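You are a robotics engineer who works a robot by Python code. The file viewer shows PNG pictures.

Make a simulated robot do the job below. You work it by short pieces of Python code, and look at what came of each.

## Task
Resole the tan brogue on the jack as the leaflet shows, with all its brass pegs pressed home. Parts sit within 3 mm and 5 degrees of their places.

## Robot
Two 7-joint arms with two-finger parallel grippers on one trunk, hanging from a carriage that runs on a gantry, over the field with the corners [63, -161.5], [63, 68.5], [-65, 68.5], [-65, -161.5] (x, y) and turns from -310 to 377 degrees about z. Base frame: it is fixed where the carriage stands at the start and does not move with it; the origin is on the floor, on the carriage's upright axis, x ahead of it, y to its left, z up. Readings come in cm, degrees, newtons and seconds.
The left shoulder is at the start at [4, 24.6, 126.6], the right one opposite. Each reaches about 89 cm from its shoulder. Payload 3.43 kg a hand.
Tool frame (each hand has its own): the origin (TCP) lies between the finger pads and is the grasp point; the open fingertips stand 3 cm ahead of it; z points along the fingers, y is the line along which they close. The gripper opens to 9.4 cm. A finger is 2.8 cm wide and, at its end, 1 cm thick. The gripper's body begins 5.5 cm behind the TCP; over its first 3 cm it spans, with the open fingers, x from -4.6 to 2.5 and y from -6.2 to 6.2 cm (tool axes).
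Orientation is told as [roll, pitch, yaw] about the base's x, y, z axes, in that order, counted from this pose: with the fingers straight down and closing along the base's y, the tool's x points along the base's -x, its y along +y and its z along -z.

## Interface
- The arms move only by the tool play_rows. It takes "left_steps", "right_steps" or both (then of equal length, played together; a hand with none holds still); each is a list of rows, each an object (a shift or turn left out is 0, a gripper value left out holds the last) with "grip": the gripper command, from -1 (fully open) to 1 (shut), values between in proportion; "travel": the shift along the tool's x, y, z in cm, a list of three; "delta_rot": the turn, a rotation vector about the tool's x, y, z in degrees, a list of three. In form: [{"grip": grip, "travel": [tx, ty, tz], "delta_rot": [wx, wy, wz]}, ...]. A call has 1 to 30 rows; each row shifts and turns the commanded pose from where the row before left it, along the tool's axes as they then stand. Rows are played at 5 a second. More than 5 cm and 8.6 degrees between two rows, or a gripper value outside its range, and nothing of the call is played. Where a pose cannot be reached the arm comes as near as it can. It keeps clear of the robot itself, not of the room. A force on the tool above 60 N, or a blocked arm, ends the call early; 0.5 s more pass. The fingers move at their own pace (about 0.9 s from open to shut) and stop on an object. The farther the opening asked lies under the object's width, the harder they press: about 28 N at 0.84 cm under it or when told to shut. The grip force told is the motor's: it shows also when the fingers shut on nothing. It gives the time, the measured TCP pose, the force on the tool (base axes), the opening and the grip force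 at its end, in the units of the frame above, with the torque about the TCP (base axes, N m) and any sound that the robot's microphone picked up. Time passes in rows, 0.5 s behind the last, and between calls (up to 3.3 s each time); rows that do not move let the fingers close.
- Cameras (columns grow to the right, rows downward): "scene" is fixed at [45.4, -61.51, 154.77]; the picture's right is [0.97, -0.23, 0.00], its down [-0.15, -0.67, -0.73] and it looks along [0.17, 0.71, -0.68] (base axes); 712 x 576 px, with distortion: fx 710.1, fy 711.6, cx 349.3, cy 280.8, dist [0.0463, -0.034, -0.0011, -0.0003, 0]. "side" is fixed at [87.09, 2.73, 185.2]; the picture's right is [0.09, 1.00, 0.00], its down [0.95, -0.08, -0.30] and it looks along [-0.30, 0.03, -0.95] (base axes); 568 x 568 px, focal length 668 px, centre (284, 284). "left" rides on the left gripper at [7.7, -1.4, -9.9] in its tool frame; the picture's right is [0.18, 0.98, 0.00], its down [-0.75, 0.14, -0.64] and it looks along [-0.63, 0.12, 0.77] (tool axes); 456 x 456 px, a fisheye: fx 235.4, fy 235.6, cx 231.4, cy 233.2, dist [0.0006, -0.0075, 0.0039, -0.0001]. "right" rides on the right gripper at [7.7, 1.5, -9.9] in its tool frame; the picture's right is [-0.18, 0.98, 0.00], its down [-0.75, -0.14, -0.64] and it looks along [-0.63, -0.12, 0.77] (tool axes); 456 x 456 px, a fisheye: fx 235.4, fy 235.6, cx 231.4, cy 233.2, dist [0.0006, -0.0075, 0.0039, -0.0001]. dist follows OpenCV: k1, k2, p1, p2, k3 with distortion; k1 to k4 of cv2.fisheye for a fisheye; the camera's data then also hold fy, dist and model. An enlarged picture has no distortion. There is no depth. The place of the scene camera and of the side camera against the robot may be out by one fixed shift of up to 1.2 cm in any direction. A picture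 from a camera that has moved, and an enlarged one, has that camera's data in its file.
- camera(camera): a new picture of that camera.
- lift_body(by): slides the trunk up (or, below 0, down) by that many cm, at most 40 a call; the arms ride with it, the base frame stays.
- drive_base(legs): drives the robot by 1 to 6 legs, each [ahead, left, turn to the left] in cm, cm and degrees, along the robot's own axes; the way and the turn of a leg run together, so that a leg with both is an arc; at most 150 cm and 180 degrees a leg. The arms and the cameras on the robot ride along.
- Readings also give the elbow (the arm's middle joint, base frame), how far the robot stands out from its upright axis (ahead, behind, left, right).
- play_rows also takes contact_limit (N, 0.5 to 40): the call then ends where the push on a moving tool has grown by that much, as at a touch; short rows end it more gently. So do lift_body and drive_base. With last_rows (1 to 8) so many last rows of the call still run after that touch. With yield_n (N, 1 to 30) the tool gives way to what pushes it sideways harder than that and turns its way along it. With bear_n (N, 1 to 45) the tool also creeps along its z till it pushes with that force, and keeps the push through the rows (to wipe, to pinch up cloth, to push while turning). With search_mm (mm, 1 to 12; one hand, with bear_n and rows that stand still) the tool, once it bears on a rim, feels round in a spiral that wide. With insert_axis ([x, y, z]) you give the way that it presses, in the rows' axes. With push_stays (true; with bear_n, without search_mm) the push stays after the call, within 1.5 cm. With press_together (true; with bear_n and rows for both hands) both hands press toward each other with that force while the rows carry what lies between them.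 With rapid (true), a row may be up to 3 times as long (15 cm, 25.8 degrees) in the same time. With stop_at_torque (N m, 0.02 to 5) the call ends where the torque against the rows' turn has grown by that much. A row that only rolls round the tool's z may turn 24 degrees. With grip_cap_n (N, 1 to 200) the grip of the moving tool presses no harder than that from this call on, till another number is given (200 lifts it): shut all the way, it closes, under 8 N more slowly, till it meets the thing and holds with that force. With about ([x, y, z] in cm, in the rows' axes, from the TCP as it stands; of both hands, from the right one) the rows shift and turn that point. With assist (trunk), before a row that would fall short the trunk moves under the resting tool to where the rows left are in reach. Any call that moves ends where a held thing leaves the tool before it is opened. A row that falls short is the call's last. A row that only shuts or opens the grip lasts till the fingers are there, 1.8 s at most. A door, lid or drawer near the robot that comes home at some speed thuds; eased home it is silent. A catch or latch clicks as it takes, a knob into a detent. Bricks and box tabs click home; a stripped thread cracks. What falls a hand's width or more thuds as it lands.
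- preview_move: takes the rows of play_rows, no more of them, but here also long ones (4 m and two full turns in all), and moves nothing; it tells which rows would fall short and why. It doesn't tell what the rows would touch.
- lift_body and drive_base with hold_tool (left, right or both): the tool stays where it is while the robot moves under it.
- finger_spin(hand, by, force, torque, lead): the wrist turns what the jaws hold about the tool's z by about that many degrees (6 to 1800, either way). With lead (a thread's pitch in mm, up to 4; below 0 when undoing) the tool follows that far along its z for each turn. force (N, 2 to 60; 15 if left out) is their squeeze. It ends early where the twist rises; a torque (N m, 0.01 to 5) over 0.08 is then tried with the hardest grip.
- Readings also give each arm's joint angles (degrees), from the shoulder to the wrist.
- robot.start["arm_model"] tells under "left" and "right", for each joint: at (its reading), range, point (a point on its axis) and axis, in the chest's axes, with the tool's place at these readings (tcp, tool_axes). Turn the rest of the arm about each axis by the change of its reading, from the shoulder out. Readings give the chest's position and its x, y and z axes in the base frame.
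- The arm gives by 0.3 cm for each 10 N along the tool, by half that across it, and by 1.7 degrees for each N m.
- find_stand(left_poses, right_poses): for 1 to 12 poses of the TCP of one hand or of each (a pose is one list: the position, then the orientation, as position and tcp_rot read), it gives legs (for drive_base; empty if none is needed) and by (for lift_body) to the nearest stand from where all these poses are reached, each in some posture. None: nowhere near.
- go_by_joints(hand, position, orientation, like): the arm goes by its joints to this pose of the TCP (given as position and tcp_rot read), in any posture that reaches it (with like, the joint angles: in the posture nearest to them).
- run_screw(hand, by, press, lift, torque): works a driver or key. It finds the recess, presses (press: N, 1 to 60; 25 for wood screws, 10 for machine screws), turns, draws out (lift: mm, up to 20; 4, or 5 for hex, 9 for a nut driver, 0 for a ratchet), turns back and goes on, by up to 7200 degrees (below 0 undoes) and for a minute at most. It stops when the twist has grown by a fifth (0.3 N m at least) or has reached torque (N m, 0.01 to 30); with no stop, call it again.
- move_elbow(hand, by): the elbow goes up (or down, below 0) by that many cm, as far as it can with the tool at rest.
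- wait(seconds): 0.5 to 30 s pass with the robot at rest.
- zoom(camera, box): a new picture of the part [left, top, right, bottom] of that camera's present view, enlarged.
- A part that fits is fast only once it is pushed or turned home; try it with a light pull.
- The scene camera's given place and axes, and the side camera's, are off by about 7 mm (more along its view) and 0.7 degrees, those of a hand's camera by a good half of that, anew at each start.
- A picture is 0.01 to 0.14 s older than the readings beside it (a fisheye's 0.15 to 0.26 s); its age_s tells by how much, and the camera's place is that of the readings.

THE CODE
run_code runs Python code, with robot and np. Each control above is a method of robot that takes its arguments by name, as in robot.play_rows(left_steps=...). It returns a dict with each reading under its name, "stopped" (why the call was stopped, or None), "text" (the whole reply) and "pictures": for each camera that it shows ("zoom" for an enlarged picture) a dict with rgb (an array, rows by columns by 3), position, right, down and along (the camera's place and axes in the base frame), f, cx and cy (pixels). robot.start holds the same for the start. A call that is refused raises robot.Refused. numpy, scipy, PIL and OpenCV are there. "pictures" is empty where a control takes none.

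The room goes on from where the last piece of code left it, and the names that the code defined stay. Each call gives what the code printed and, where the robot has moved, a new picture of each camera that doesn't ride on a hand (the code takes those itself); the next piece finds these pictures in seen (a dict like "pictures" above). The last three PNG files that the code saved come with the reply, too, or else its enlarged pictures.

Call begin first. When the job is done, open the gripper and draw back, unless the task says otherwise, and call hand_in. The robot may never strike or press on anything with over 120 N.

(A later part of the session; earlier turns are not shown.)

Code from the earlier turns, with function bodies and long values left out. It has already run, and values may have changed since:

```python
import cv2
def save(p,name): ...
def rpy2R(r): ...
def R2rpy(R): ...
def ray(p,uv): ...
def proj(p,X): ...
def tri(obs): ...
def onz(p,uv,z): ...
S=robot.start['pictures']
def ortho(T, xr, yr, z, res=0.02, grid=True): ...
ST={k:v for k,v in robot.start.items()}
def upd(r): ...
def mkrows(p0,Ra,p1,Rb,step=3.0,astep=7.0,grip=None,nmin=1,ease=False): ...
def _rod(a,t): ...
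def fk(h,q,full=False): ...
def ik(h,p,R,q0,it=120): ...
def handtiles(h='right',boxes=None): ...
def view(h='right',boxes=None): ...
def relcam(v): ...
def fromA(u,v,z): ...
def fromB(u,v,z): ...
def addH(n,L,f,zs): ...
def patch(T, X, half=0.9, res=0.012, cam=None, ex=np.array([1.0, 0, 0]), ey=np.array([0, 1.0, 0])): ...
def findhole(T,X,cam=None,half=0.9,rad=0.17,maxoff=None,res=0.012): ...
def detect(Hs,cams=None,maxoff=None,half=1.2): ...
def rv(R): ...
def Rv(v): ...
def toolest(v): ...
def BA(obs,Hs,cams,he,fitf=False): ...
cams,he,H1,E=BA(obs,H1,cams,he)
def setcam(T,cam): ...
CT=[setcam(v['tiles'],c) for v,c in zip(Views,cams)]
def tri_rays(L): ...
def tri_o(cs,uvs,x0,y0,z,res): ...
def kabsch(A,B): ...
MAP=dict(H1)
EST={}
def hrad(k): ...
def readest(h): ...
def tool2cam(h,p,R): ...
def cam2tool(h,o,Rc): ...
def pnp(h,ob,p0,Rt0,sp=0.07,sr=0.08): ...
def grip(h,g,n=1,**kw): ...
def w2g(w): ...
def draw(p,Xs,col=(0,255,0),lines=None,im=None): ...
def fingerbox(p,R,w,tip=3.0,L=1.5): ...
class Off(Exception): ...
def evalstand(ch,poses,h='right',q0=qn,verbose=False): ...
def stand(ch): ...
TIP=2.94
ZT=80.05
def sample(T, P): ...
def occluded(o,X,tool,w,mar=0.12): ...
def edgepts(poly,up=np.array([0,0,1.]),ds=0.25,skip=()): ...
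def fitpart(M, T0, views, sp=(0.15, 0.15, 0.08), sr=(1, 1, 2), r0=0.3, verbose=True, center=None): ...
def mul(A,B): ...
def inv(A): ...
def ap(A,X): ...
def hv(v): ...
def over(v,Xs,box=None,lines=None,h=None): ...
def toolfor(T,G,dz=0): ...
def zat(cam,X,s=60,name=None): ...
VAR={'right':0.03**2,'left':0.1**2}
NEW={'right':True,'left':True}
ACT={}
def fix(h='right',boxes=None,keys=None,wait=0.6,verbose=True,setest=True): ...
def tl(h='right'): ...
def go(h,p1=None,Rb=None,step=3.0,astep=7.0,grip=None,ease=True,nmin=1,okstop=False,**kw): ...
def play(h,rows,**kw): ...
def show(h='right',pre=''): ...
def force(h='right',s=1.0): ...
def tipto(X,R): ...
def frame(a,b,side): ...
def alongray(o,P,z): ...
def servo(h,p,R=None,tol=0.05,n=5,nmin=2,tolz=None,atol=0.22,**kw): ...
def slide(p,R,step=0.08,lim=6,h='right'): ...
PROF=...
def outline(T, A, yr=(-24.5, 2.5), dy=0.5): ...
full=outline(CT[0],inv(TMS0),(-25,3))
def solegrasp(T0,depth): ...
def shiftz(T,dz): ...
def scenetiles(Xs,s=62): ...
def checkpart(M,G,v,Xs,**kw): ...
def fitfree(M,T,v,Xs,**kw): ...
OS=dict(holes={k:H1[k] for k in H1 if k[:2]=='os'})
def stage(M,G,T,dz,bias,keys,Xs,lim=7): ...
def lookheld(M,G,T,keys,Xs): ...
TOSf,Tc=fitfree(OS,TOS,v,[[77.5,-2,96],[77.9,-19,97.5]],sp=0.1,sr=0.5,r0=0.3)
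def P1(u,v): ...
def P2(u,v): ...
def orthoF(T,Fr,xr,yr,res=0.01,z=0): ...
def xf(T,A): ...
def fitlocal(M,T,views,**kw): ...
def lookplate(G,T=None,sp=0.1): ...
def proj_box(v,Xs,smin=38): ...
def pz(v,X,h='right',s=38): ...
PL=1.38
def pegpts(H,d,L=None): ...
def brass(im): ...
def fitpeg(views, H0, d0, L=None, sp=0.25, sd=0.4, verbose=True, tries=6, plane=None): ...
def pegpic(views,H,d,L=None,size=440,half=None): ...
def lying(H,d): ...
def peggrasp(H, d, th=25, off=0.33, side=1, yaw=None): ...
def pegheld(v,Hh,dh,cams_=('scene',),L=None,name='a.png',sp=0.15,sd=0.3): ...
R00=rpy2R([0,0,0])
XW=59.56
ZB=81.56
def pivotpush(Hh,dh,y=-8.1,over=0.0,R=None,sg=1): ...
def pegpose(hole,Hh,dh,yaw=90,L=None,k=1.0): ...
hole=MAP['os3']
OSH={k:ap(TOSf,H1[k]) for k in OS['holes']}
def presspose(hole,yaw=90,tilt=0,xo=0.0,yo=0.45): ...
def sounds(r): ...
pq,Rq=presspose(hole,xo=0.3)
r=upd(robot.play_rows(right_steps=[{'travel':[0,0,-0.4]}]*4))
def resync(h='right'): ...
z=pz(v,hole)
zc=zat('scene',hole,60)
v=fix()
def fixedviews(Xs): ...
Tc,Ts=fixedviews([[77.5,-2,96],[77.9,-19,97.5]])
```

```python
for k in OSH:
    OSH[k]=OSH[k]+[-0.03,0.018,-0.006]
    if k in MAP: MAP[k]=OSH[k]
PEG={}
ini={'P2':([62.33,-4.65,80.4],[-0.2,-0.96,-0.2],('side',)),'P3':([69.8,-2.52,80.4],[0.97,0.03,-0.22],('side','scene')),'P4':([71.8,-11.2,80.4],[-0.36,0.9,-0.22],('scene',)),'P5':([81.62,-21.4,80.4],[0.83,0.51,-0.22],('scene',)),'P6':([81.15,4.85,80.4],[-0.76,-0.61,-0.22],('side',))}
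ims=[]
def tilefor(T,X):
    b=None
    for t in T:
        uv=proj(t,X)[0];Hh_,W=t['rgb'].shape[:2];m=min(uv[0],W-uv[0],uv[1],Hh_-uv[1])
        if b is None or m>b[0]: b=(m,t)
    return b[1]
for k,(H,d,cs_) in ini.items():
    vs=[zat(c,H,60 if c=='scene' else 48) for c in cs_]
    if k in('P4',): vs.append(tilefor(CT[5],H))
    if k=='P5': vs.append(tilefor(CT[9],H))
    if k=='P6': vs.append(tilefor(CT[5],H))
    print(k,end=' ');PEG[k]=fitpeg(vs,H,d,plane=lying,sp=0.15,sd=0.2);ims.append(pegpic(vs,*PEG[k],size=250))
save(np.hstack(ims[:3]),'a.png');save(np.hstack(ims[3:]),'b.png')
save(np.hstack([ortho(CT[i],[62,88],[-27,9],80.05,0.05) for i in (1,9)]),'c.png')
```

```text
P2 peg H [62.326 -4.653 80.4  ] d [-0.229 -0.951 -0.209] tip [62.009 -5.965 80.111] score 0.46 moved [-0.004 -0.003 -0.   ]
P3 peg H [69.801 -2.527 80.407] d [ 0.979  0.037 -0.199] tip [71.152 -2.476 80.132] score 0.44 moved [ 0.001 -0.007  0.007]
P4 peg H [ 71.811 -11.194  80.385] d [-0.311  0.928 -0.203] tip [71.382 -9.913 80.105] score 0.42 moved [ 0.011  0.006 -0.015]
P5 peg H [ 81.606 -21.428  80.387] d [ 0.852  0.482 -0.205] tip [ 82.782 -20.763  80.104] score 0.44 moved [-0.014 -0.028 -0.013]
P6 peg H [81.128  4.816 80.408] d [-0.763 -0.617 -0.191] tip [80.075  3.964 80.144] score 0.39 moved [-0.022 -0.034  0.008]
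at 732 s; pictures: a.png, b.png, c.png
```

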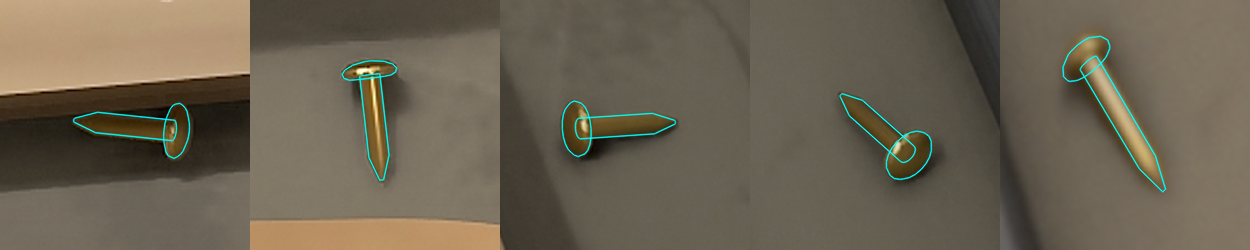

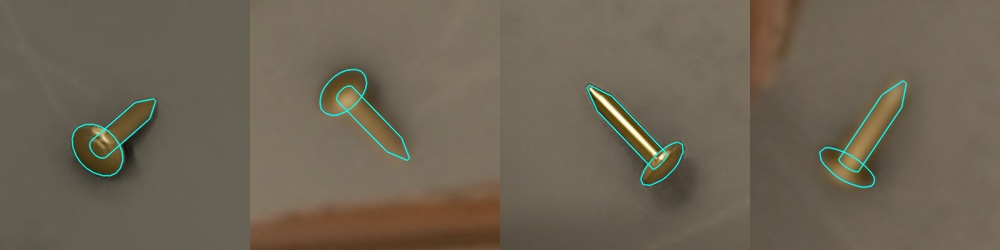

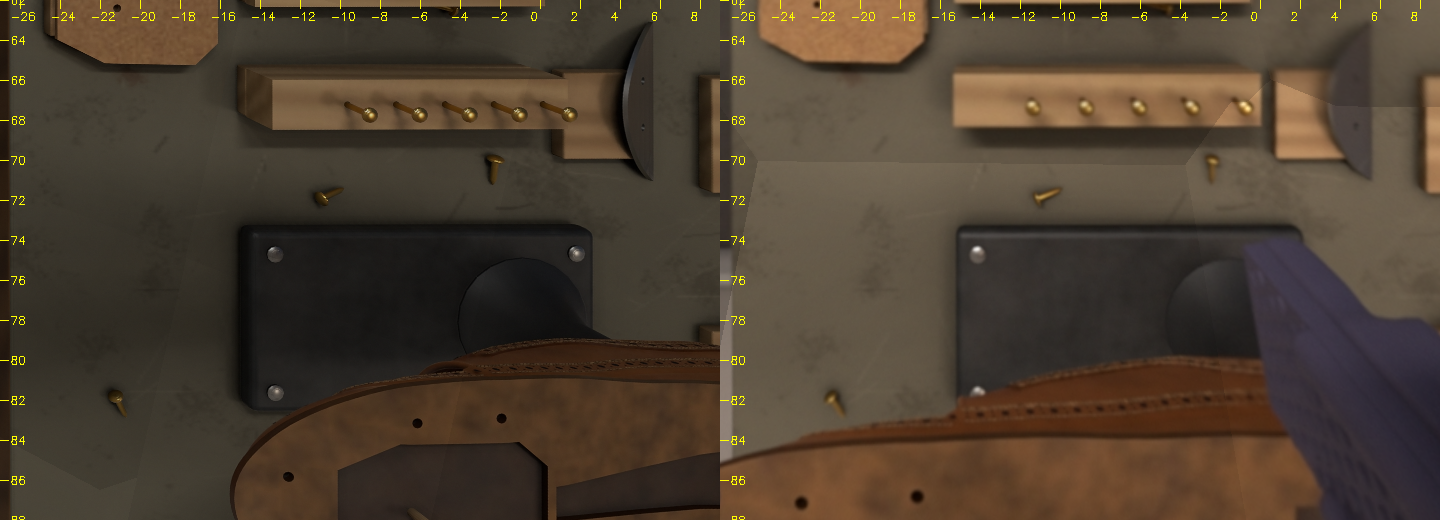

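```python
from matplotlib.path import Path as MPath
```

```text
Traceback (most recent call last):
  File "code95", line 2, in <module>
    from matplotlib.path import Path as MPath
ModuleNotFoundError: No module named 'matplotlib'
at 732 s; pictures: none, as the robot has not moved
```

```python
from scipy.spatial import cKDTree
ol=full[(full[:,0]<1.0)]
poly=np.r_[ol[:,[1,0]],[[75.2,1.8],[76.3,2.8],[77.55,3.15],[78.8,2.8],[79.9,1.8]],ol[::-1][:,[2,0]],[[77.7,-25.5]]]
def densify(poly,ds=0.4):
    out=[]
    for a,b in zip(poly,np.roll(poly,-1,0)):
        n=max(1,int(np.linalg.norm(b-a)/ds));out+=list(a+(b-a)*np.arange(n)[:,None]/n)
    return np.array(out)
ZBOT=lambda y:np.interp(y,[-25.5,-24,-20,-14,-10,3.2],[94,92.3,91,88,86,86])
def shoepts():
    P=[]
    for x,y in densify(poly):
        for z in np.arange(ZBOT(y),float(PROF(y))+1.0,0.5): P.append([x,y,z])
    for y in np.arange(-25,3,0.6):
        xs=poly[np.abs(poly[:,1]-y)<0.6,0]
        if len(xs)<2: continue
        for x in np.arange(xs.min(),xs.max(),0.6): P+=[[x,y,ZBOT(y)],[x,y,float(PROF(y))+0.9]]
    for t in np.linspace(0,6.28,24):
        for z in np.arange(81,87,0.5): P.append([77.7+(3.4 if z<82 else 2)*np.cos(t),-1.8+(3.4 if z<82 else 2)*np.sin(t),z])
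    return np.array(P)
SHOE=cKDTree(shoepts())
BOX={'jack':([73.25,-15.2,80],[82.2,1.8,81.0]),'blk':([59.55,-15.2,80],[61.95,-1.04,81.56]),'blk2':([65.1,-15.2,80],[67.55,-1.04,82.5]),'lpegs':([65.9,-12.1,82],[66.7,-1.8,84.2]),
'r_ms':([78.3,7.8,80],[84,36.6,80.78]),'r_os':([65.8,7.8,80],[71.5,36.6,80.78]),'r_tp':([65.4,0.5,80],[69.7,4.3,80.78]),'r_fc':([60.5,-24.8,80],[63.7,-16.4,80.78]),'r_hc':([53,-22.7,80],[54.85,-16.8,80.78]),'r_sk':([53.2,-11.65,80],[54.35,-2.9,80.78]),'lifts':([51.7,-0.5,80],[59.4,38.2,81.5]),'table':([50,-26,70],[110,90,ZT])}
def boxpts(lo,hi,ds=0.7):
    g=[np.linspace(a,b,max(2,int(np.ceil((b-a)/ds))+1)) for a,b in zip(lo,hi)];P=np.stack(np.meshgrid(*g),-1).reshape(-1,3)
    return P[((P<=np.array(lo)+1e-9)|(P>=np.array(hi)-1e-9)).any(1)]
def grippts(w):
    D={}
    D['finger']=np.concatenate([boxpts([-1.4,w/2,1.25],[1.4,w/2+1.03,TIP],0.35)*[1,s,1] for s in(1,-1)]+[boxpts([-1.45,w/2,-5.5],[1.45,w/2+1.6,1.25],0.5)*[1,s,1] for s in(1,-1)])
    D['body']=np.concatenate([boxpts([-2.5,-5.5,-11],[2.5,5.5,-5.5]),boxpts([-4.6,-1.9,-10.5],[-2.5,1.9,-5.5])])
    t=np.linspace(0,6.28,36);D['wrist']=np.concatenate([np.c_[r*np.cos(t),r*np.sin(t),np.full(36,z)] for z,r in [(-10.5,4.6),(-12,4.6),(-13.5,4.6),(-15,5),(-16.5,5.8),(-18,6.2),(-19.5,6.2),(-21,6.2),(-23,6.2)]])
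    D['cam']=np.concatenate([boxpts([6.3,-0.7,-13.6],[11,3.7,-8.6]),boxpts([3,0,-14],[7,2.5,-10.5])])
    return D
LN=np.array([-0.743,0,0.669])
def clear(p,R,w=1.25,verbose=True,skip=()):
    res={}
    for n,Q in grippts(w).items():
        P=Q@R.T+p;res[(n,'shoe')]=SHOE.query(P)[0].min()
        for k,(lo,hi) in BOX.items():
            if (n,k)==('finger','table') or k in skip: continue
            q=np.maximum(np.array(lo)-P,P-np.array(hi));res[(n,k)]=(np.linalg.norm(np.maximum(q,0),axis=1)+np.minimum(q.max(1),0)).min()
        m=P[:,1]>-8.5
        if m.any(): res[(n,'leaflet')]=((P[m]-LEAF0)@LN).min()
    s=sorted(res.items(),key=lambda a:a[1])
    if verbose: print('  ',[(a[0]+'-'+a[1],round(float(b),2)) for a,b in s[:4]])
    return s[0][1]
# leaflet corners
sc0=setcam([S['scene']],cams[1])[0];sd0=setcam([S['side']],cams[0])[0]
a,e=tri([(sc0,(452,181)),(sd0,(514,478))]);print(a,e)
print(onz(sd0,(235,509),a[2]))
for x in (95,100,105,110):
    o,dd=ray(sc0,(561,32));print(x,o+dd[0]*(x-o[0])/dd[0][0])
```

```text
[87.869 36.739 80.875] [0.06640964095868204, 0.0664096409587132]
[[88.676 -5.131 80.875]]
95 [ 95.     23.479 113.073]
100 [100.     31.963 108.971]
105 [105.     40.447 104.869]
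110 [110.     48.931 100.767]
at 732 s; pictures: none, as the robot has not moved
```

```python
LEAF0=np.array([87.9,0,80.9]);LN=np.array([-0.86,0,0.51])
for k in('P3','P6','P5','P4'):
    H,d=PEG[k]
    for side in(1,-1):
        for th in(20,25,35,50,62):
            pg,Rg=peggrasp(H,d,th,side=side);print(k,side,th,R2rpy(Rg).round(0),end='');clear(pg,Rg)
```

```text
P3 1 20 [  0. -20.   2.]   [('finger-blk2', 0.89), ('finger-jack', 1.09), ('finger-lpegs', 1.14), ('finger-r_tp', 1.19)]
P3 1 25 [  0. -25.   2.]   [('finger-blk2', 0.62), ('finger-lpegs', 0.7), ('finger-r_tp', 1.15), ('finger-jack', 1.2)]
P3 1 35 [ -0. -35.   2.]   [('finger-lpegs', -0.03), ('finger-blk2', 0.09), ('finger-r_tp', 1.06), ('finger-jack', 1.57)]
P3 1 50 [  0. -50.   2.]   [('cam-lifts', -0.63), ('finger-blk2', -0.47), ('finger-lpegs', -0.38), ('cam-r_sk', -0.26)]
P3 1 62 [ -0. -62.   2.]   [('cam-table', -3.06), ('finger-blk2', -0.89), ('cam-lifts', -0.67), ('finger-lpegs', -0.39)]
P3 -1 20 [   0.   20. -178.]   [('cam-shoe', 0.09), ('finger-blk2', 0.89), ('finger-jack', 1.09), ('finger-lpegs', 1.14)]
P3 -1 25 [   0.   25. -178.]   [('cam-shoe', 0.12), ('finger-blk2', 0.62), ('finger-lpegs', 0.7), ('finger-r_tp', 1.15)]
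P3 -1 35 [   0.   35. -178.]   [('finger-lpegs', -0.03), ('finger-blk2', 0.09), ('cam-shoe', 0.65), ('finger-r_tp', 1.06)]
P3 -1 50 [   0.   50. -178.]   [('finger-blk2', -0.47), ('finger-lpegs', -0.38), ('finger-r_tp', 0.92), ('body-blk', 1.46)]
P3 -1 62 [   0.   62. -178.]   [('finger-blk2', -0.89), ('finger-lpegs', -0.39), ('body-blk', -0.37), ('body-lifts', 0.59)]
P6 1 20 [   0.  -20. -141.]   [('cam-leaflet', -1.65), ('finger-jack', 0.28), ('body-shoe', 0.52), ('finger-r_ms', 1.06)]
P6 1 25 [   0.  -25. -141.]   [('cam-leaflet', -2.65), ('finger-jack', 0.41), ('finger-r_ms', 0.97), ('body-shoe', 1.37)]
P6 1 35 [   0.  -35. -141.]   [('cam-leaflet', -4.5), ('finger-r_ms', 0.75), ('finger-jack', 0.81), ('wrist-leaflet', 0.87)]
P6 1 50 [   0.  -50. -141.]   [('cam-leaflet', -7.76), ('wrist-leaflet', -4.55), ('body-leaflet', -1.28), ('cam-table', 0.06)]
P6 1 62 [   0.  -62. -141.]   [('cam-leaflet', -9.97), ('wrist-leaflet', -8.65), ('body-leaflet', -3.54), ('cam-table', -3.06)]
P6 -1 20 [ 0. 20. 39.]   [('cam-shoe', 0.06), ('finger-jack', 0.28), ('finger-r_ms', 1.06), ('finger-shoe', 1.41)]
P6 -1 25 [ 0. 25. 39.]   [('cam-shoe', 0.12), ('finger-jack', 0.41), ('finger-r_ms', 0.97), ('finger-shoe', 1.52)]
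P6 -1 35 [ 0. 35. 39.]   [('cam-shoe', 0.43), ('finger-r_ms', 0.75), ('finger-jack', 0.81), ('wrist-leaflet', 0.88)]
P6 -1 50 [ 0. 50. 39.]   [('wrist-leaflet', -4.55), ('body-leaflet', -1.28), ('finger-r_ms', 0.38), ('finger-jack', 1.27)]
P6 -1 62 [ 0. 62. 39.]   [('wrist-leaflet', -8.67), ('body-leaflet', -3.54), ('finger-r_ms', 0.1), ('finger-leaflet', 0.97)]
P5 1 20 [  0. -20.  30.]   [('wrist-shoe', 0.06), ('body-shoe', 0.07), ('cam-shoe', 0.18), ('finger-shoe', 1.72)]
P5 1 25 [ -0. -25.  30.]   [('body-shoe', 0.03), ('wrist-shoe', 0.16), ('cam-shoe', 0.44), ('finger-shoe', 1.96)]
P5 1 35 [  0. -35.  30.]   [('body-shoe', 0.05), ('wrist-shoe', 0.17), ('finger-shoe', 2.56), ('cam-shoe', 2.65)]
P5 1 50 [ -0. -50.  30.]   [('cam-table', 0.06), ('body-shoe', 0.11), ('wrist-shoe', 0.2), ('cam-r_fc', 2.31)]
P5 1 62 [ -0. -62.  30.]   [('cam-table', -0.85), ('body-shoe', 1.39), ('cam-r_fc', 2.2), ('wrist-shoe', 2.4)]
P5 -1 20 [   0.   20. -150.]   [('body-shoe', 0.07), ('wrist-shoe', 0.09), ('cam-shoe', 0.09), ('finger-shoe', 1.72)]
P5 -1 25 [  -0.   25. -150.]   [('body-shoe', 0.03), ('cam-shoe', 0.06), ('wrist-shoe', 0.15), ('finger-shoe', 1.96)]
P5 -1 35 [  -0.   35. -150.]   [('body-shoe', 0.05), ('cam-shoe', 0.12), ('wrist-shoe', 0.15), ('finger-shoe', 2.56)]
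P5 -1 50 [   0.   50. -150.]   [('cam-shoe', 0.06), ('wrist-shoe', 0.11), ('body-shoe', 0.4), ('body-table', 2.97)]
P5 -1 62 [   0.   62. -150.]   [('cam-shoe', 0.05), ('body-table', 1.14), ('wrist-shoe', 2.39), ('body-shoe', 2.64)]
P4 1 20 [  0. -20. 109.]   [('finger-jack', -0.31), ('body-shoe', 0.06), ('cam-shoe', 0.07), ('wrist-shoe', 0.08)]
P4 1 25 [ -0. -25. 109.]   [('finger-jack', -0.33), ('body-shoe', 0.06), ('finger-shoe', 0.09), ('wrist-shoe', 0.09)]
P4 1 35 [  0. -35. 109.]   [('finger-jack', -0.36), ('cam-shoe', 0.04), ('wrist-shoe', 0.05), ('body-shoe', 0.08)]
P4 1 50 [  0. -50. 109.]   [('finger-jack', -0.4), ('body-shoe', 0.06), ('cam-table', 0.06), ('wrist-shoe', 0.19)]
P4 1 62 [ -0. -62. 109.]   [('cam-table', -1.38), ('finger-jack', -0.47), ('body-shoe', 0.03), ('wrist-shoe', 0.09)]
P4 -1 20 [  0.  20. -71.]   [('finger-jack', -0.31), ('wrist-shoe', 0.05), ('body-shoe', 0.06), ('cam-shoe', 0.07)]
P4 -1 25 [  0.  25. -71.]   [('finger-jack', -0.33), ('body-shoe', 0.06), ('cam-shoe', 0.06), ('finger-shoe', 0.09)]
P4 -1 35 [  0.  35. -71.]   [('finger-jack', -0.36), ('body-shoe', 0.08), ('cam-shoe', 0.11), ('finger-shoe', 0.14)]
P4 -1 50 [ -0.  50. -71.]   [('finger-jack', -0.4), ('cam-shoe', 0.03), ('body-shoe', 0.07), ('wrist-shoe', 0.16)]
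P4 -1 62 [  0.  62. -71.]   [('finger-jack', -0.47), ('wrist-shoe', 0.13), ('cam-shoe', 0.15), ('body-shoe', 0.8)]
at 732 s; pictures: none, as the robot has not moved
```

```python
import inspect
a=robot.camera(camera='scene')['pictures']['scene'];b=robot.camera(camera='side')['pictures']['side']
from PIL import Image
Image.fromarray(a['rgb']).save('a.png');Image.fromarray(b['rgb']).save('b.png')
```

```text
at 732 s; pictures: a.png, b.png
```

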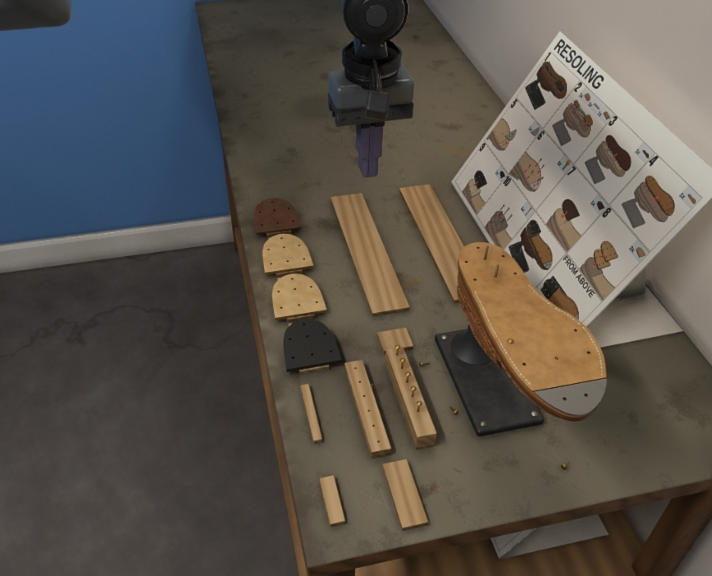

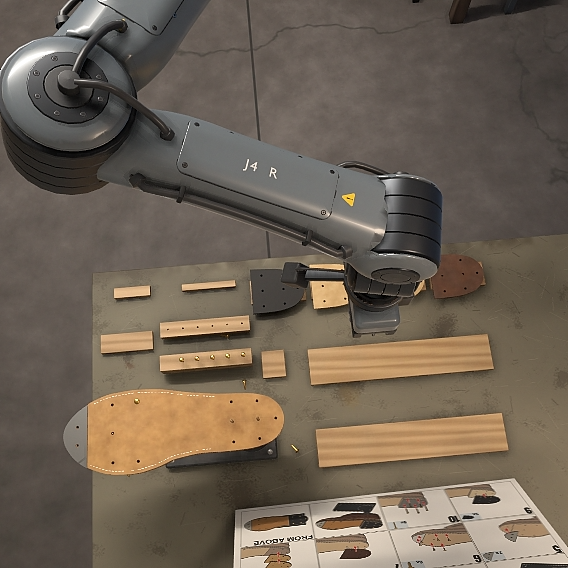

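```python
H,d=PEG['P3']
vs=[zat('scene',H+d*0.7,50),zat('side',H+d*0.7,45)]
H2,d2=fitpeg(vs,H,d,plane=lying);save(pegpic(vs,H2,d2),'a.png')
for th in (20,25):
    pg,Rg=peggrasp(H2,d2,th=th);print(pg,R2rpy(Rg));clear(pg,Rg);clear(pg+[0,0,5],Rg);clear(pg+[0,0,10],Rg);clear(pg+[0,0,15],Rg)
    print(evalstand(ST['chest position'],[(pg,Rg)],verbose=True))
```

```text
peg H [69.807 -2.532 80.402] d [ 0.979  0.044 -0.201] tip [71.158 -2.471 80.125] score 0.44 moved [ 0.007 -0.005 -0.004]
[69.787 -2.533 83.292] [  0.    -20.      2.603]
   [('finger-blk2', 0.89), ('finger-jack', 1.07), ('finger-lpegs', 1.14), ('finger-r_tp', 1.2)]
   [('body-shoe', 1.5), ('finger-shoe', 1.62), ('finger-lpegs', 2.87), ('finger-blk2', 3.16)]
   [('finger-shoe', 1.64), ('body-shoe', 3.82), ('finger-lpegs', 6.46), ('finger-blk2', 7.78)]
   [('finger-shoe', 1.62), ('body-shoe', 7.87), ('finger-lpegs', 11.19), ('finger-blk2', 12.69)]
   [69.787 -2.533 83.292] [  0. -20.   3.] [  62.   58. -107.   98.  -32.  -29.  115.] 0.0 27
[27.]
[69.504 -2.546 83.306] [  0.    -25.      2.603]
   [('finger-blk2', 0.62), ('finger-lpegs', 0.7), ('finger-r_tp', 1.16), ('finger-jack', 1.19)]
   [('finger-shoe', 1.73), ('body-shoe', 2.38), ('finger-lpegs', 2.85), ('finger-blk2', 3.16)]
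   [('finger-shoe', 1.75), ('body-shoe', 4.47), ('finger-lpegs', 6.46), ('finger-blk2', 7.78)]
   [('finger-shoe', 1.72), ('body-shoe', 8.2), ('finger-lpegs', 11.19), ('finger-blk2', 12.69)]
   [69.504 -2.546 83.306] [  0. -25.   3.] [  60.   60. -107.  100.  -23.  -33.  110.] 0.0 25
[25.]
at 732 s; pictures: a.png
```

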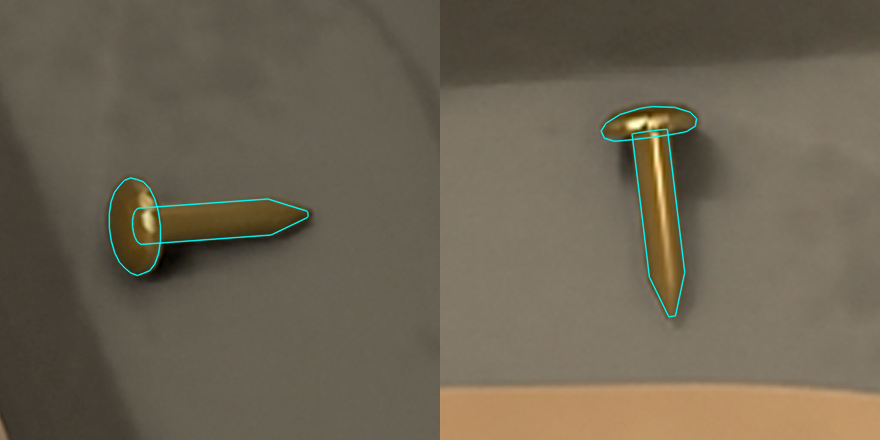

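```python
def pathclear(p0,R0,p1,R1,w=1.25,n=8,skip=()):
    a=rv(R0.T@R1);return round(min(clear(p0+(np.array(p1)-p0)*s,R0@Rv(a*s),w,verbose=False,skip=skip) for s in np.linspace(0,1,n+1)),2)
def sgo(p,R=None,mn=0.8,w=None,h='right',skip=(),**kw):
    p0,R0=EST[h];R=R0 if R is None else (rpy2R(R) if np.shape(R)==(3,) else R)
    w=max(ST[h+'_grip_width'],0) if w is None else w
    c=pathclear(p0,R0,np.array(p,float),R,w,skip=skip)
    if c<mn: raise Off(f'path clearance {c}')
    return go(h,p,R,**kw)
PEG['P3']=(H2,d2);H,d=PEG['P3']
pg,Rg=peggrasp(H,d,th=22)
grip('right',w2g(1.25))
sgo([64,2,102],[0,0,40])
sgo([66,-2.5,96],Rg)
v=fix()
sgo(pg+[-0.3,0,5],Rg)
v=fix()
v=servo('right',pg+[0,0,1.0],Rg,tol=0.06,nmin=2,n=4,tolz=0.1,atol=0.4)
show()
save(np.hstack([cv2.resize(v['F']['rgb'],(600,600)),cv2.resize(zat('scene',H,60)['rgb'],(740,600))]),'a.png')
```

```text
fix [65.878 -2.393 95.814] [ -0.152 -21.564   2.55 ] n 13 e 0.43 sd 0.019 vs read [ 0.018 -0.032 -0.018] vs est [-0.122  0.107 -0.186] [-0.16  0.43 -0.11]
fix [69.477 -2.613 88.517] [  0.256 -22.185   2.459] n 6 e 0.19 sd 0.02 vs read [0.008 0.014 0.01 ] vs est [ 0.103 -0.075  0.217] [ 0.25 -0.17 -0.05]
servo 2 at [69.722 -2.549 84.313] [  0.23 -22.2    2.46] err [ 0.048 -0.011  0.013] [ 0.22 -0.19 -0.06] cmd err [ 0.021 -0.003  0.01 ] n 6
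 r [69.68, -2.49, 84.42] [0.2, -22.2, 2.5] F [0.6, 0.7, 0.3] T [0.01, -0.02, 0.02] w 1.31 gf 0.1
at 745 s; pictures: scene, side, a.png
```

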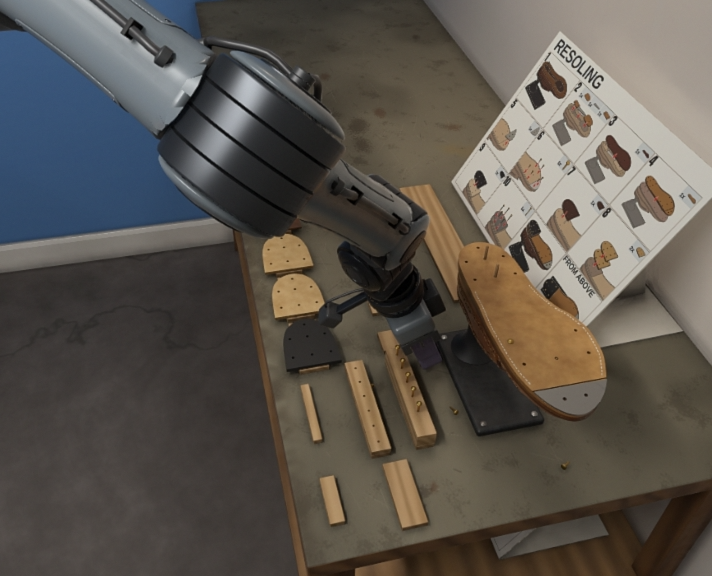

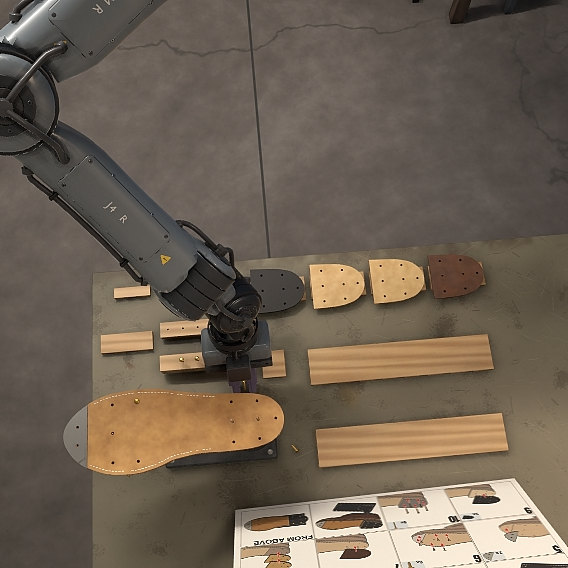

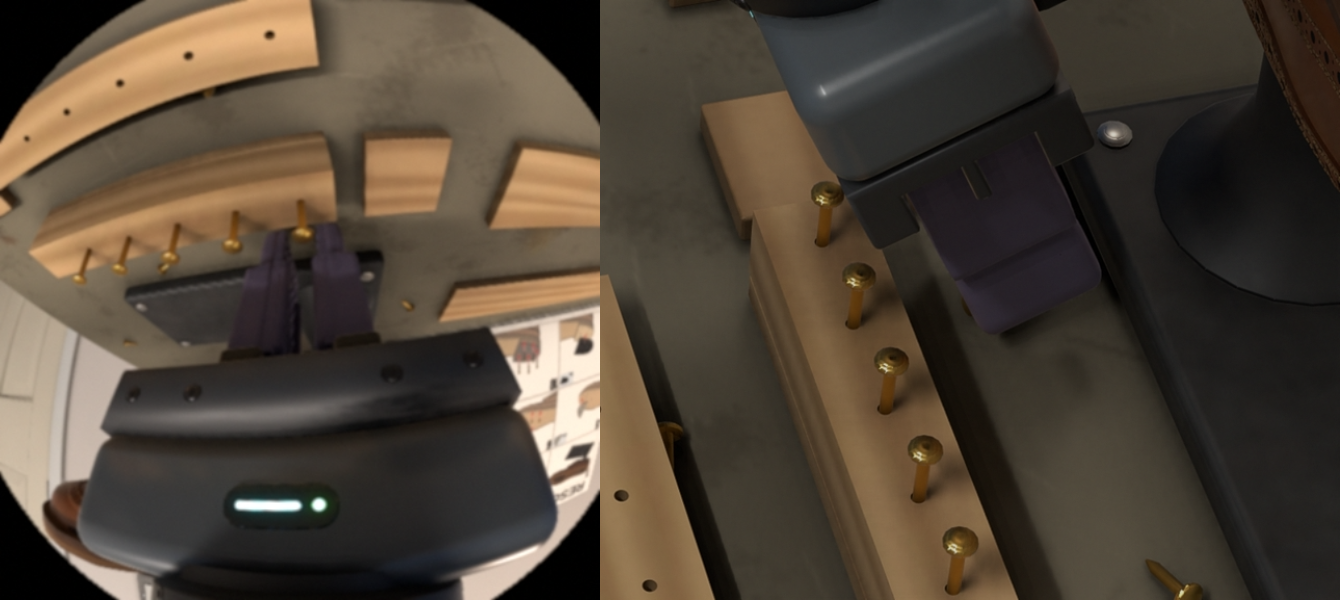

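```python
z=zat('side',H,45);X,Ln=fingerbox(ACT['right'][0],ACT['right'][1],1.31,tip=TIP)
z2=dict(z);z2['rgb']=cv2.resize(z['rgb'],None,fx=2,fy=2,interpolation=cv2.INTER_CUBIC);z2['f']*=2;z2['cx']=z['cx']*2+.5;z2['cy']=z['cy']*2+.5
z2['rgb']=(255*(z2['rgb']/255.)**0.7).astype(np.uint8)
im=draw(z2,X,lines=Ln);im=draw(z2,[H,H+d*PL],col=(255,0,0),im=im);save(im,'a.png')
```

```text
at 745 s; pictures: a.png
```

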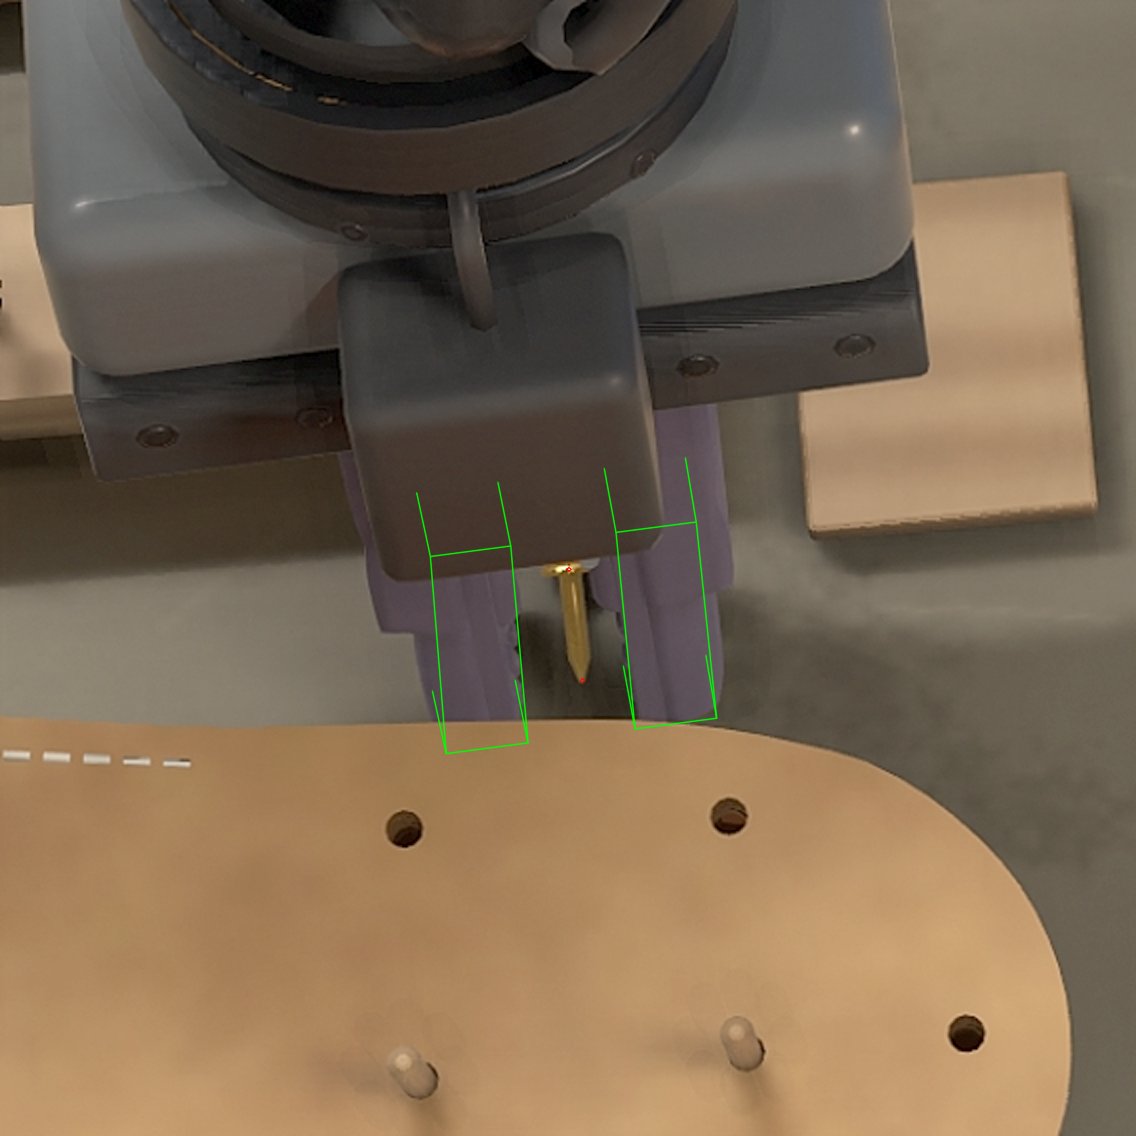

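```python
r,F=slide(pg+[0,0,-0.35],EST['right'][1],step=0.06,lim=2.5)
v=fix(setest=False,wait=0);print('corner z',ap(tl(),[1.4,0,TIP]))
if F[2]>3.5:
    go('right',EST['right'][0]+[0,0,0.03*F[2]/1.0-0.05],step=0.1);print(force())
grip('right',1,grip_cap_n=10);grip('right',1,n=4);show()
go('right',EST['right'][0]+[0,0,1.0],step=0.25);show()
sgo(pg+[-0.3,0,5],mn=0.3,step=1.0);sgo([66,-2.5,93],mn=0.8,step=2);show()
v=fix()
Hh,dh=pegheld(v,np.array([0.92,0,2.76]),np.array([-0.83,0,0.55]),cams_=())
```

```text
STOPPED stopped in row 22 (right hand): the force on the tool changed by as much as was asked; the comm
slide: z left 0.39 F [ 0.8  0.6 -0.5] T [ 0.   -0.03  0.01]
fix [69.635 -2.59  83.31 ] [  0.232 -22.184   2.462] n 6 e 0.32 sd 0.016 vs read [-0.023  0.029 -0.053] vs est [-0.045 -0.051 -0.031] [0.   0.02 0.  ]
corner z [69.449 -2.586 80.059]
 r [69.68, -2.66, 83.35] [0.2, -22.2, 2.4] F [-0.1, 1.2, -0.1] T [0.01, -0.01, 0.0] w 0.6 gf 12.2
 r [69.69, -2.43, 84.24] [0.2, -22.2, 2.4] F [-0.4, -0.7, 0.4] T [0.0, -0.02, 0.0] w 0.6 gf 12.3
 r [66.05, -2.49, 92.91] [0.2, -22.2, 2.4] F [0.7, 0.2, -0.2] T [0.01, -0.01, 0.02] w 0.6 gf 12.1
fix [66.117 -2.532 92.908] [  0.228 -22.201   2.415] n 11 e 0.52 sd 0.015 vs read [ 0.033 -0.048 -0.066] vs est [ 0.117 -0.032 -0.092] [ 0.    0.   -0.04]
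in hand: head [ 0.846 -0.004  2.693] dir [-0.834 -0.166  0.526] pivot -57.8 side -9.6 tip world [67.699 -2.685 89.858]
at 758 s; pictures: scene, side, a.png
```

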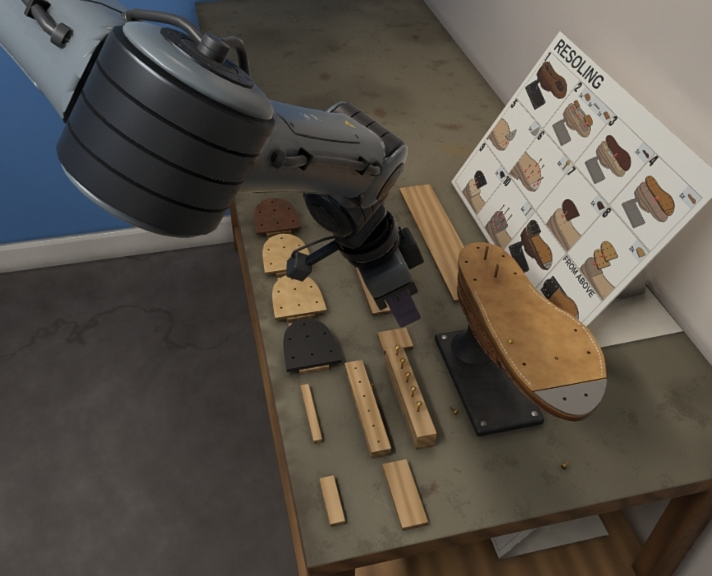

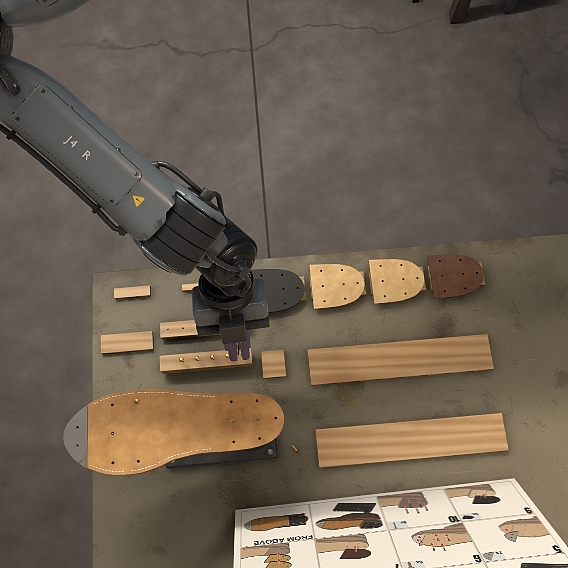

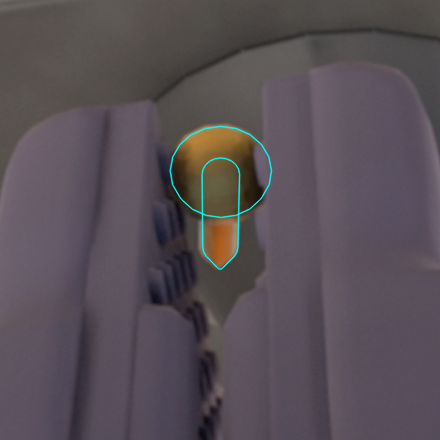

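```python
sgo([57,-8.1,89],[0,0,0])
Hh=np.array([0.87,0,2.72]);dh=np.array([-0.83,0,0.557])
v=pivotpush(Hh,dh)
go('right',EST['right'][0]+[-1.8,0,1],step=0.5);v=fix()
Hh,dh=pegheld(v,Hh,np.array([0,0,1.]),cams_=(),name='b.png')
Rp=Rv(np.radians([-33,0,0]))@rpy2R([0,0,15]); pp=np.array([59.2,-9,93])-Rp@[0.9,0,3.4]
sgo(EST['right'][0]+[0,0,4]);sgo(pp,Rp);v=fix();Hh,dh=pegheld(v,Hh,dh)
```

```text
fix [58.82  -8.135 87.101] [0.07  0.207 0.054] n 17 e 0.47 sd 0.008 vs read [-0.028 -0.102 -0.099] vs est [-0.064 -0.035  0.001] [0.07 0.21 0.05]
servo 2 at [59.116 -8.078 84.68 ] [0.08 0.21 0.06] err [0.032 0.022 0.03 ] [0.08 0.21 0.06] cmd err [0.012 0.007 0.01 ] n 15
(array([0.8, 0.1, 0.1]), array([ 0.05,  0.  , -0.01]))
fix [60.216 -8.054 85.198] [0.087 0.197 0.06 ] n 15 e 0.44 sd 0.005 vs read [-0.038 -0.054 -0.035] vs est [-0.084  0.046  0.048] [ 0.   -0.02 -0.  ]
head to wall 0.2234657068458148
 r [60.22, -8.01, 85.23] [0.1, 0.1, 0.0] F [0.8, 0.1, 0.1] T [0.05, 0.0, -0.01] w 0.6 gf 12.1
fix [58.308 -7.93  86.189] [0.078 0.186 0.049] n 17 e 0.48 sd 0.007 vs read [ 0.003 -0.064 -0.047] vs est [-0.192  0.17   0.039] [-0.   -0.03 -0.01]
in hand: head [ 0.814 -0.004  2.646] dir [-0.257 -0.019  0.966] pivot -14.9 side -1.1 tip world [57.835 -7.955 82.211]
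fix [59.964 -6.955 95.762] [-32.284   8.054  12.628] n 14 e 0.42 sd 0.019 vs read [-0.001 -0.065 -0.038] vs est [-0.105 -0.002  0.038] [-0.17 -0.09 -0.01]
in hand: head [0.917 0.002 2.457] dir [-0.498  0.392  0.774] pivot -32.8 side 23.1 tip world [59.606 -8.495 92.557]
at 777 s; pictures: scene, side, b.png, a.png
```

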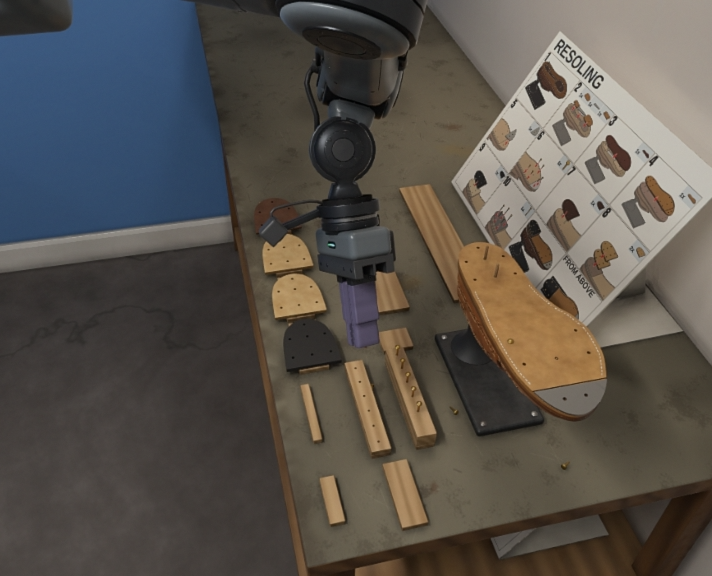

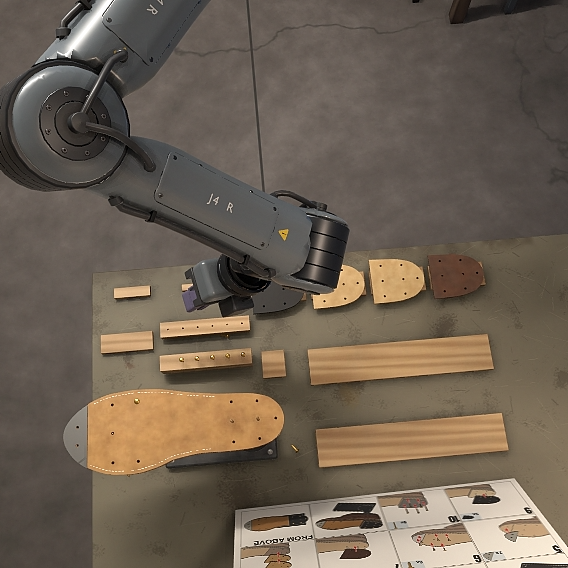

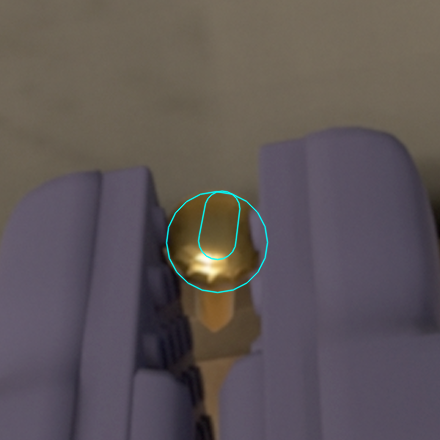

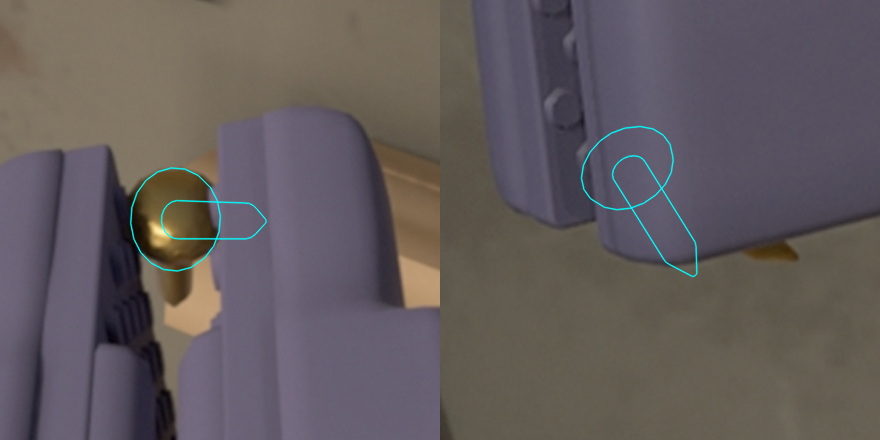

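```python
Hh,dh=pegheld(v,np.array([0.85,0,2.69]),np.array([-0.85,0,0.52]))
print(Hh+dh*PL)
```

```text
in hand: head [ 0.862 -0.     2.635] dir [-0.83  -0.113  0.545] pivot -56.7 side -6.5 tip world [60.283 -8.873 92.969]
[-0.284 -0.157  3.388]
at 777 s; pictures: a.png
```

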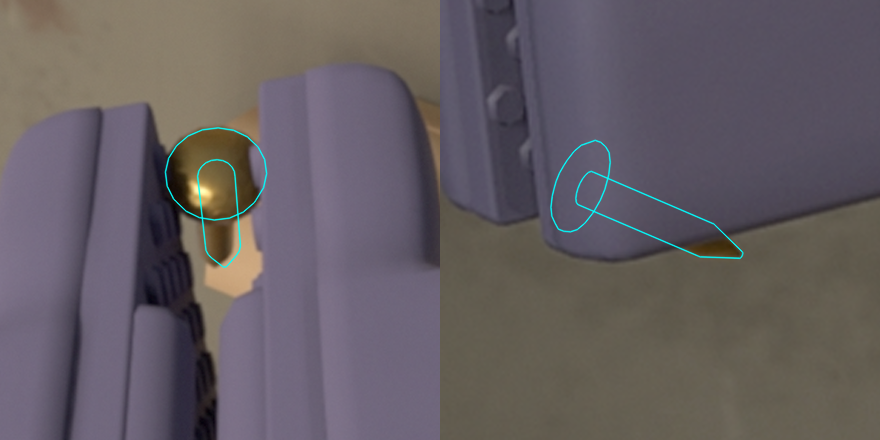

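```python
def pivotpush(Hh,dh,y=-8.1,over=0.0,R=None,L=None,gap=0.08):
    R=R00 if R is None else R;L=PL if L is None else L
    hw=R@Hh;dw=R@dh;ph0=np.arctan2(dw[0],-dw[2])
    zt=ZB+gap+TIP+1.4*abs(R[2,0]);xc=XW-dw[0]*L-hw[0];x0=xc-0.3
    go('right',[x0-0.2,y,zt+2.5],R);v=fix(verbose=False)
    v=servo('right',[x0,y,zt+0.03],R,tol=0.1,nmin=2,n=4,tolz=0.06,atol=0.5)
    x1=XW-0.13-hw[0]+over
    p0=EST['right'][0].copy();Rc=EST['right'][1];pts=[p0]
    for x in np.linspace(p0[0],x1,int(np.ceil((x1-p0[0])/0.06))+1)[1:]:
        s=max(0,x-xc-0.12);ph=np.arcsin(np.clip(np.sin(ph0)-s/L,0,1))
        pts.append(np.array([x,y,zt+0.75*L*(np.cos(ph)-np.cos(ph0))]))
    rows=[]
    for a,b in zip(pts[:-1],pts[1:]): rows+=mkrows(a,Rc,b,Rc,1)
    r=play('right',rows,contact_limit=8)
    EST['right']=(readest('right')[0] if r['stopped'] else pts[-1],Rc);NEW['right']=True
    print(force());v=fix(setest=False,wait=0,verbose=False);print('head to wall',XW-ap(tl(),Hh)[0]);show()
    return v
def present(Hh,dh,L=None,name='a.png'):
    Rp=Rv(np.radians([-33,0,0]))@rpy2R([0,0,15]); pp=np.array([59.2,-9,93])-Rp@[0.9,0,3.4]
    if EST['right'][0][2]<89: sgo(EST['right'][0]+[0,0,4],mn=0.2)
    sgo(pp,Rp);v=fix(verbose=False);return pegheld(v,Hh,dh,L=L,name=name)
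sgo([57,-8.1,89],[0,0,0])
v=pivotpush(Hh,dh,over=0.05)
go('right',EST['right'][0]+[-1.8,0,1],step=0.5);v=fix()
Hh,dh=pegheld(v,Hh,np.array([0,0,1.]),cams_=(),name='b.png')
Hh,dh=present(Hh,dh)
```

```text
servo 2 at [58.905 -8.161 84.609] [-0.2  -0.13 -0.14] err [-0.071 -0.061 -0.001] [-0.2  -0.13 -0.14] cmd err [-0.025 -0.017 -0.003] n 14
(array([-1.6,  0.6,  0.3]), array([0.04, 0.05, 0.02]))
head to wall 0.1766061622848767
 r [60.23, -8.06, 85.06] [0.2, 0.0, -0.2] F [-1.6, 0.6, 0.3] T [0.04, 0.05, 0.02] w 0.63 gf 11.0
fix [58.617 -8.156 85.913] [ 0.229 -0.08  -0.182] n 15 e 0.49 sd 0.007 vs read [-0.004 -0.051  0.018] vs est [ 0.075 -0.056 -0.122] [ 0.43  0.05 -0.05]
in hand: head [ 0.893 -0.001  2.616] dir [-0.124 -0.033  0.992] pivot -7.1 side -1.9 tip world [57.9   -8.185 81.927]
in hand: head [0.965 0.006 2.586] dir [-0.118 -0.019  0.993] pivot -6.8 side -1.1 tip world [59.313 -9.351 92.498]
at 797 s; pictures: scene, side, b.png, a.png
```

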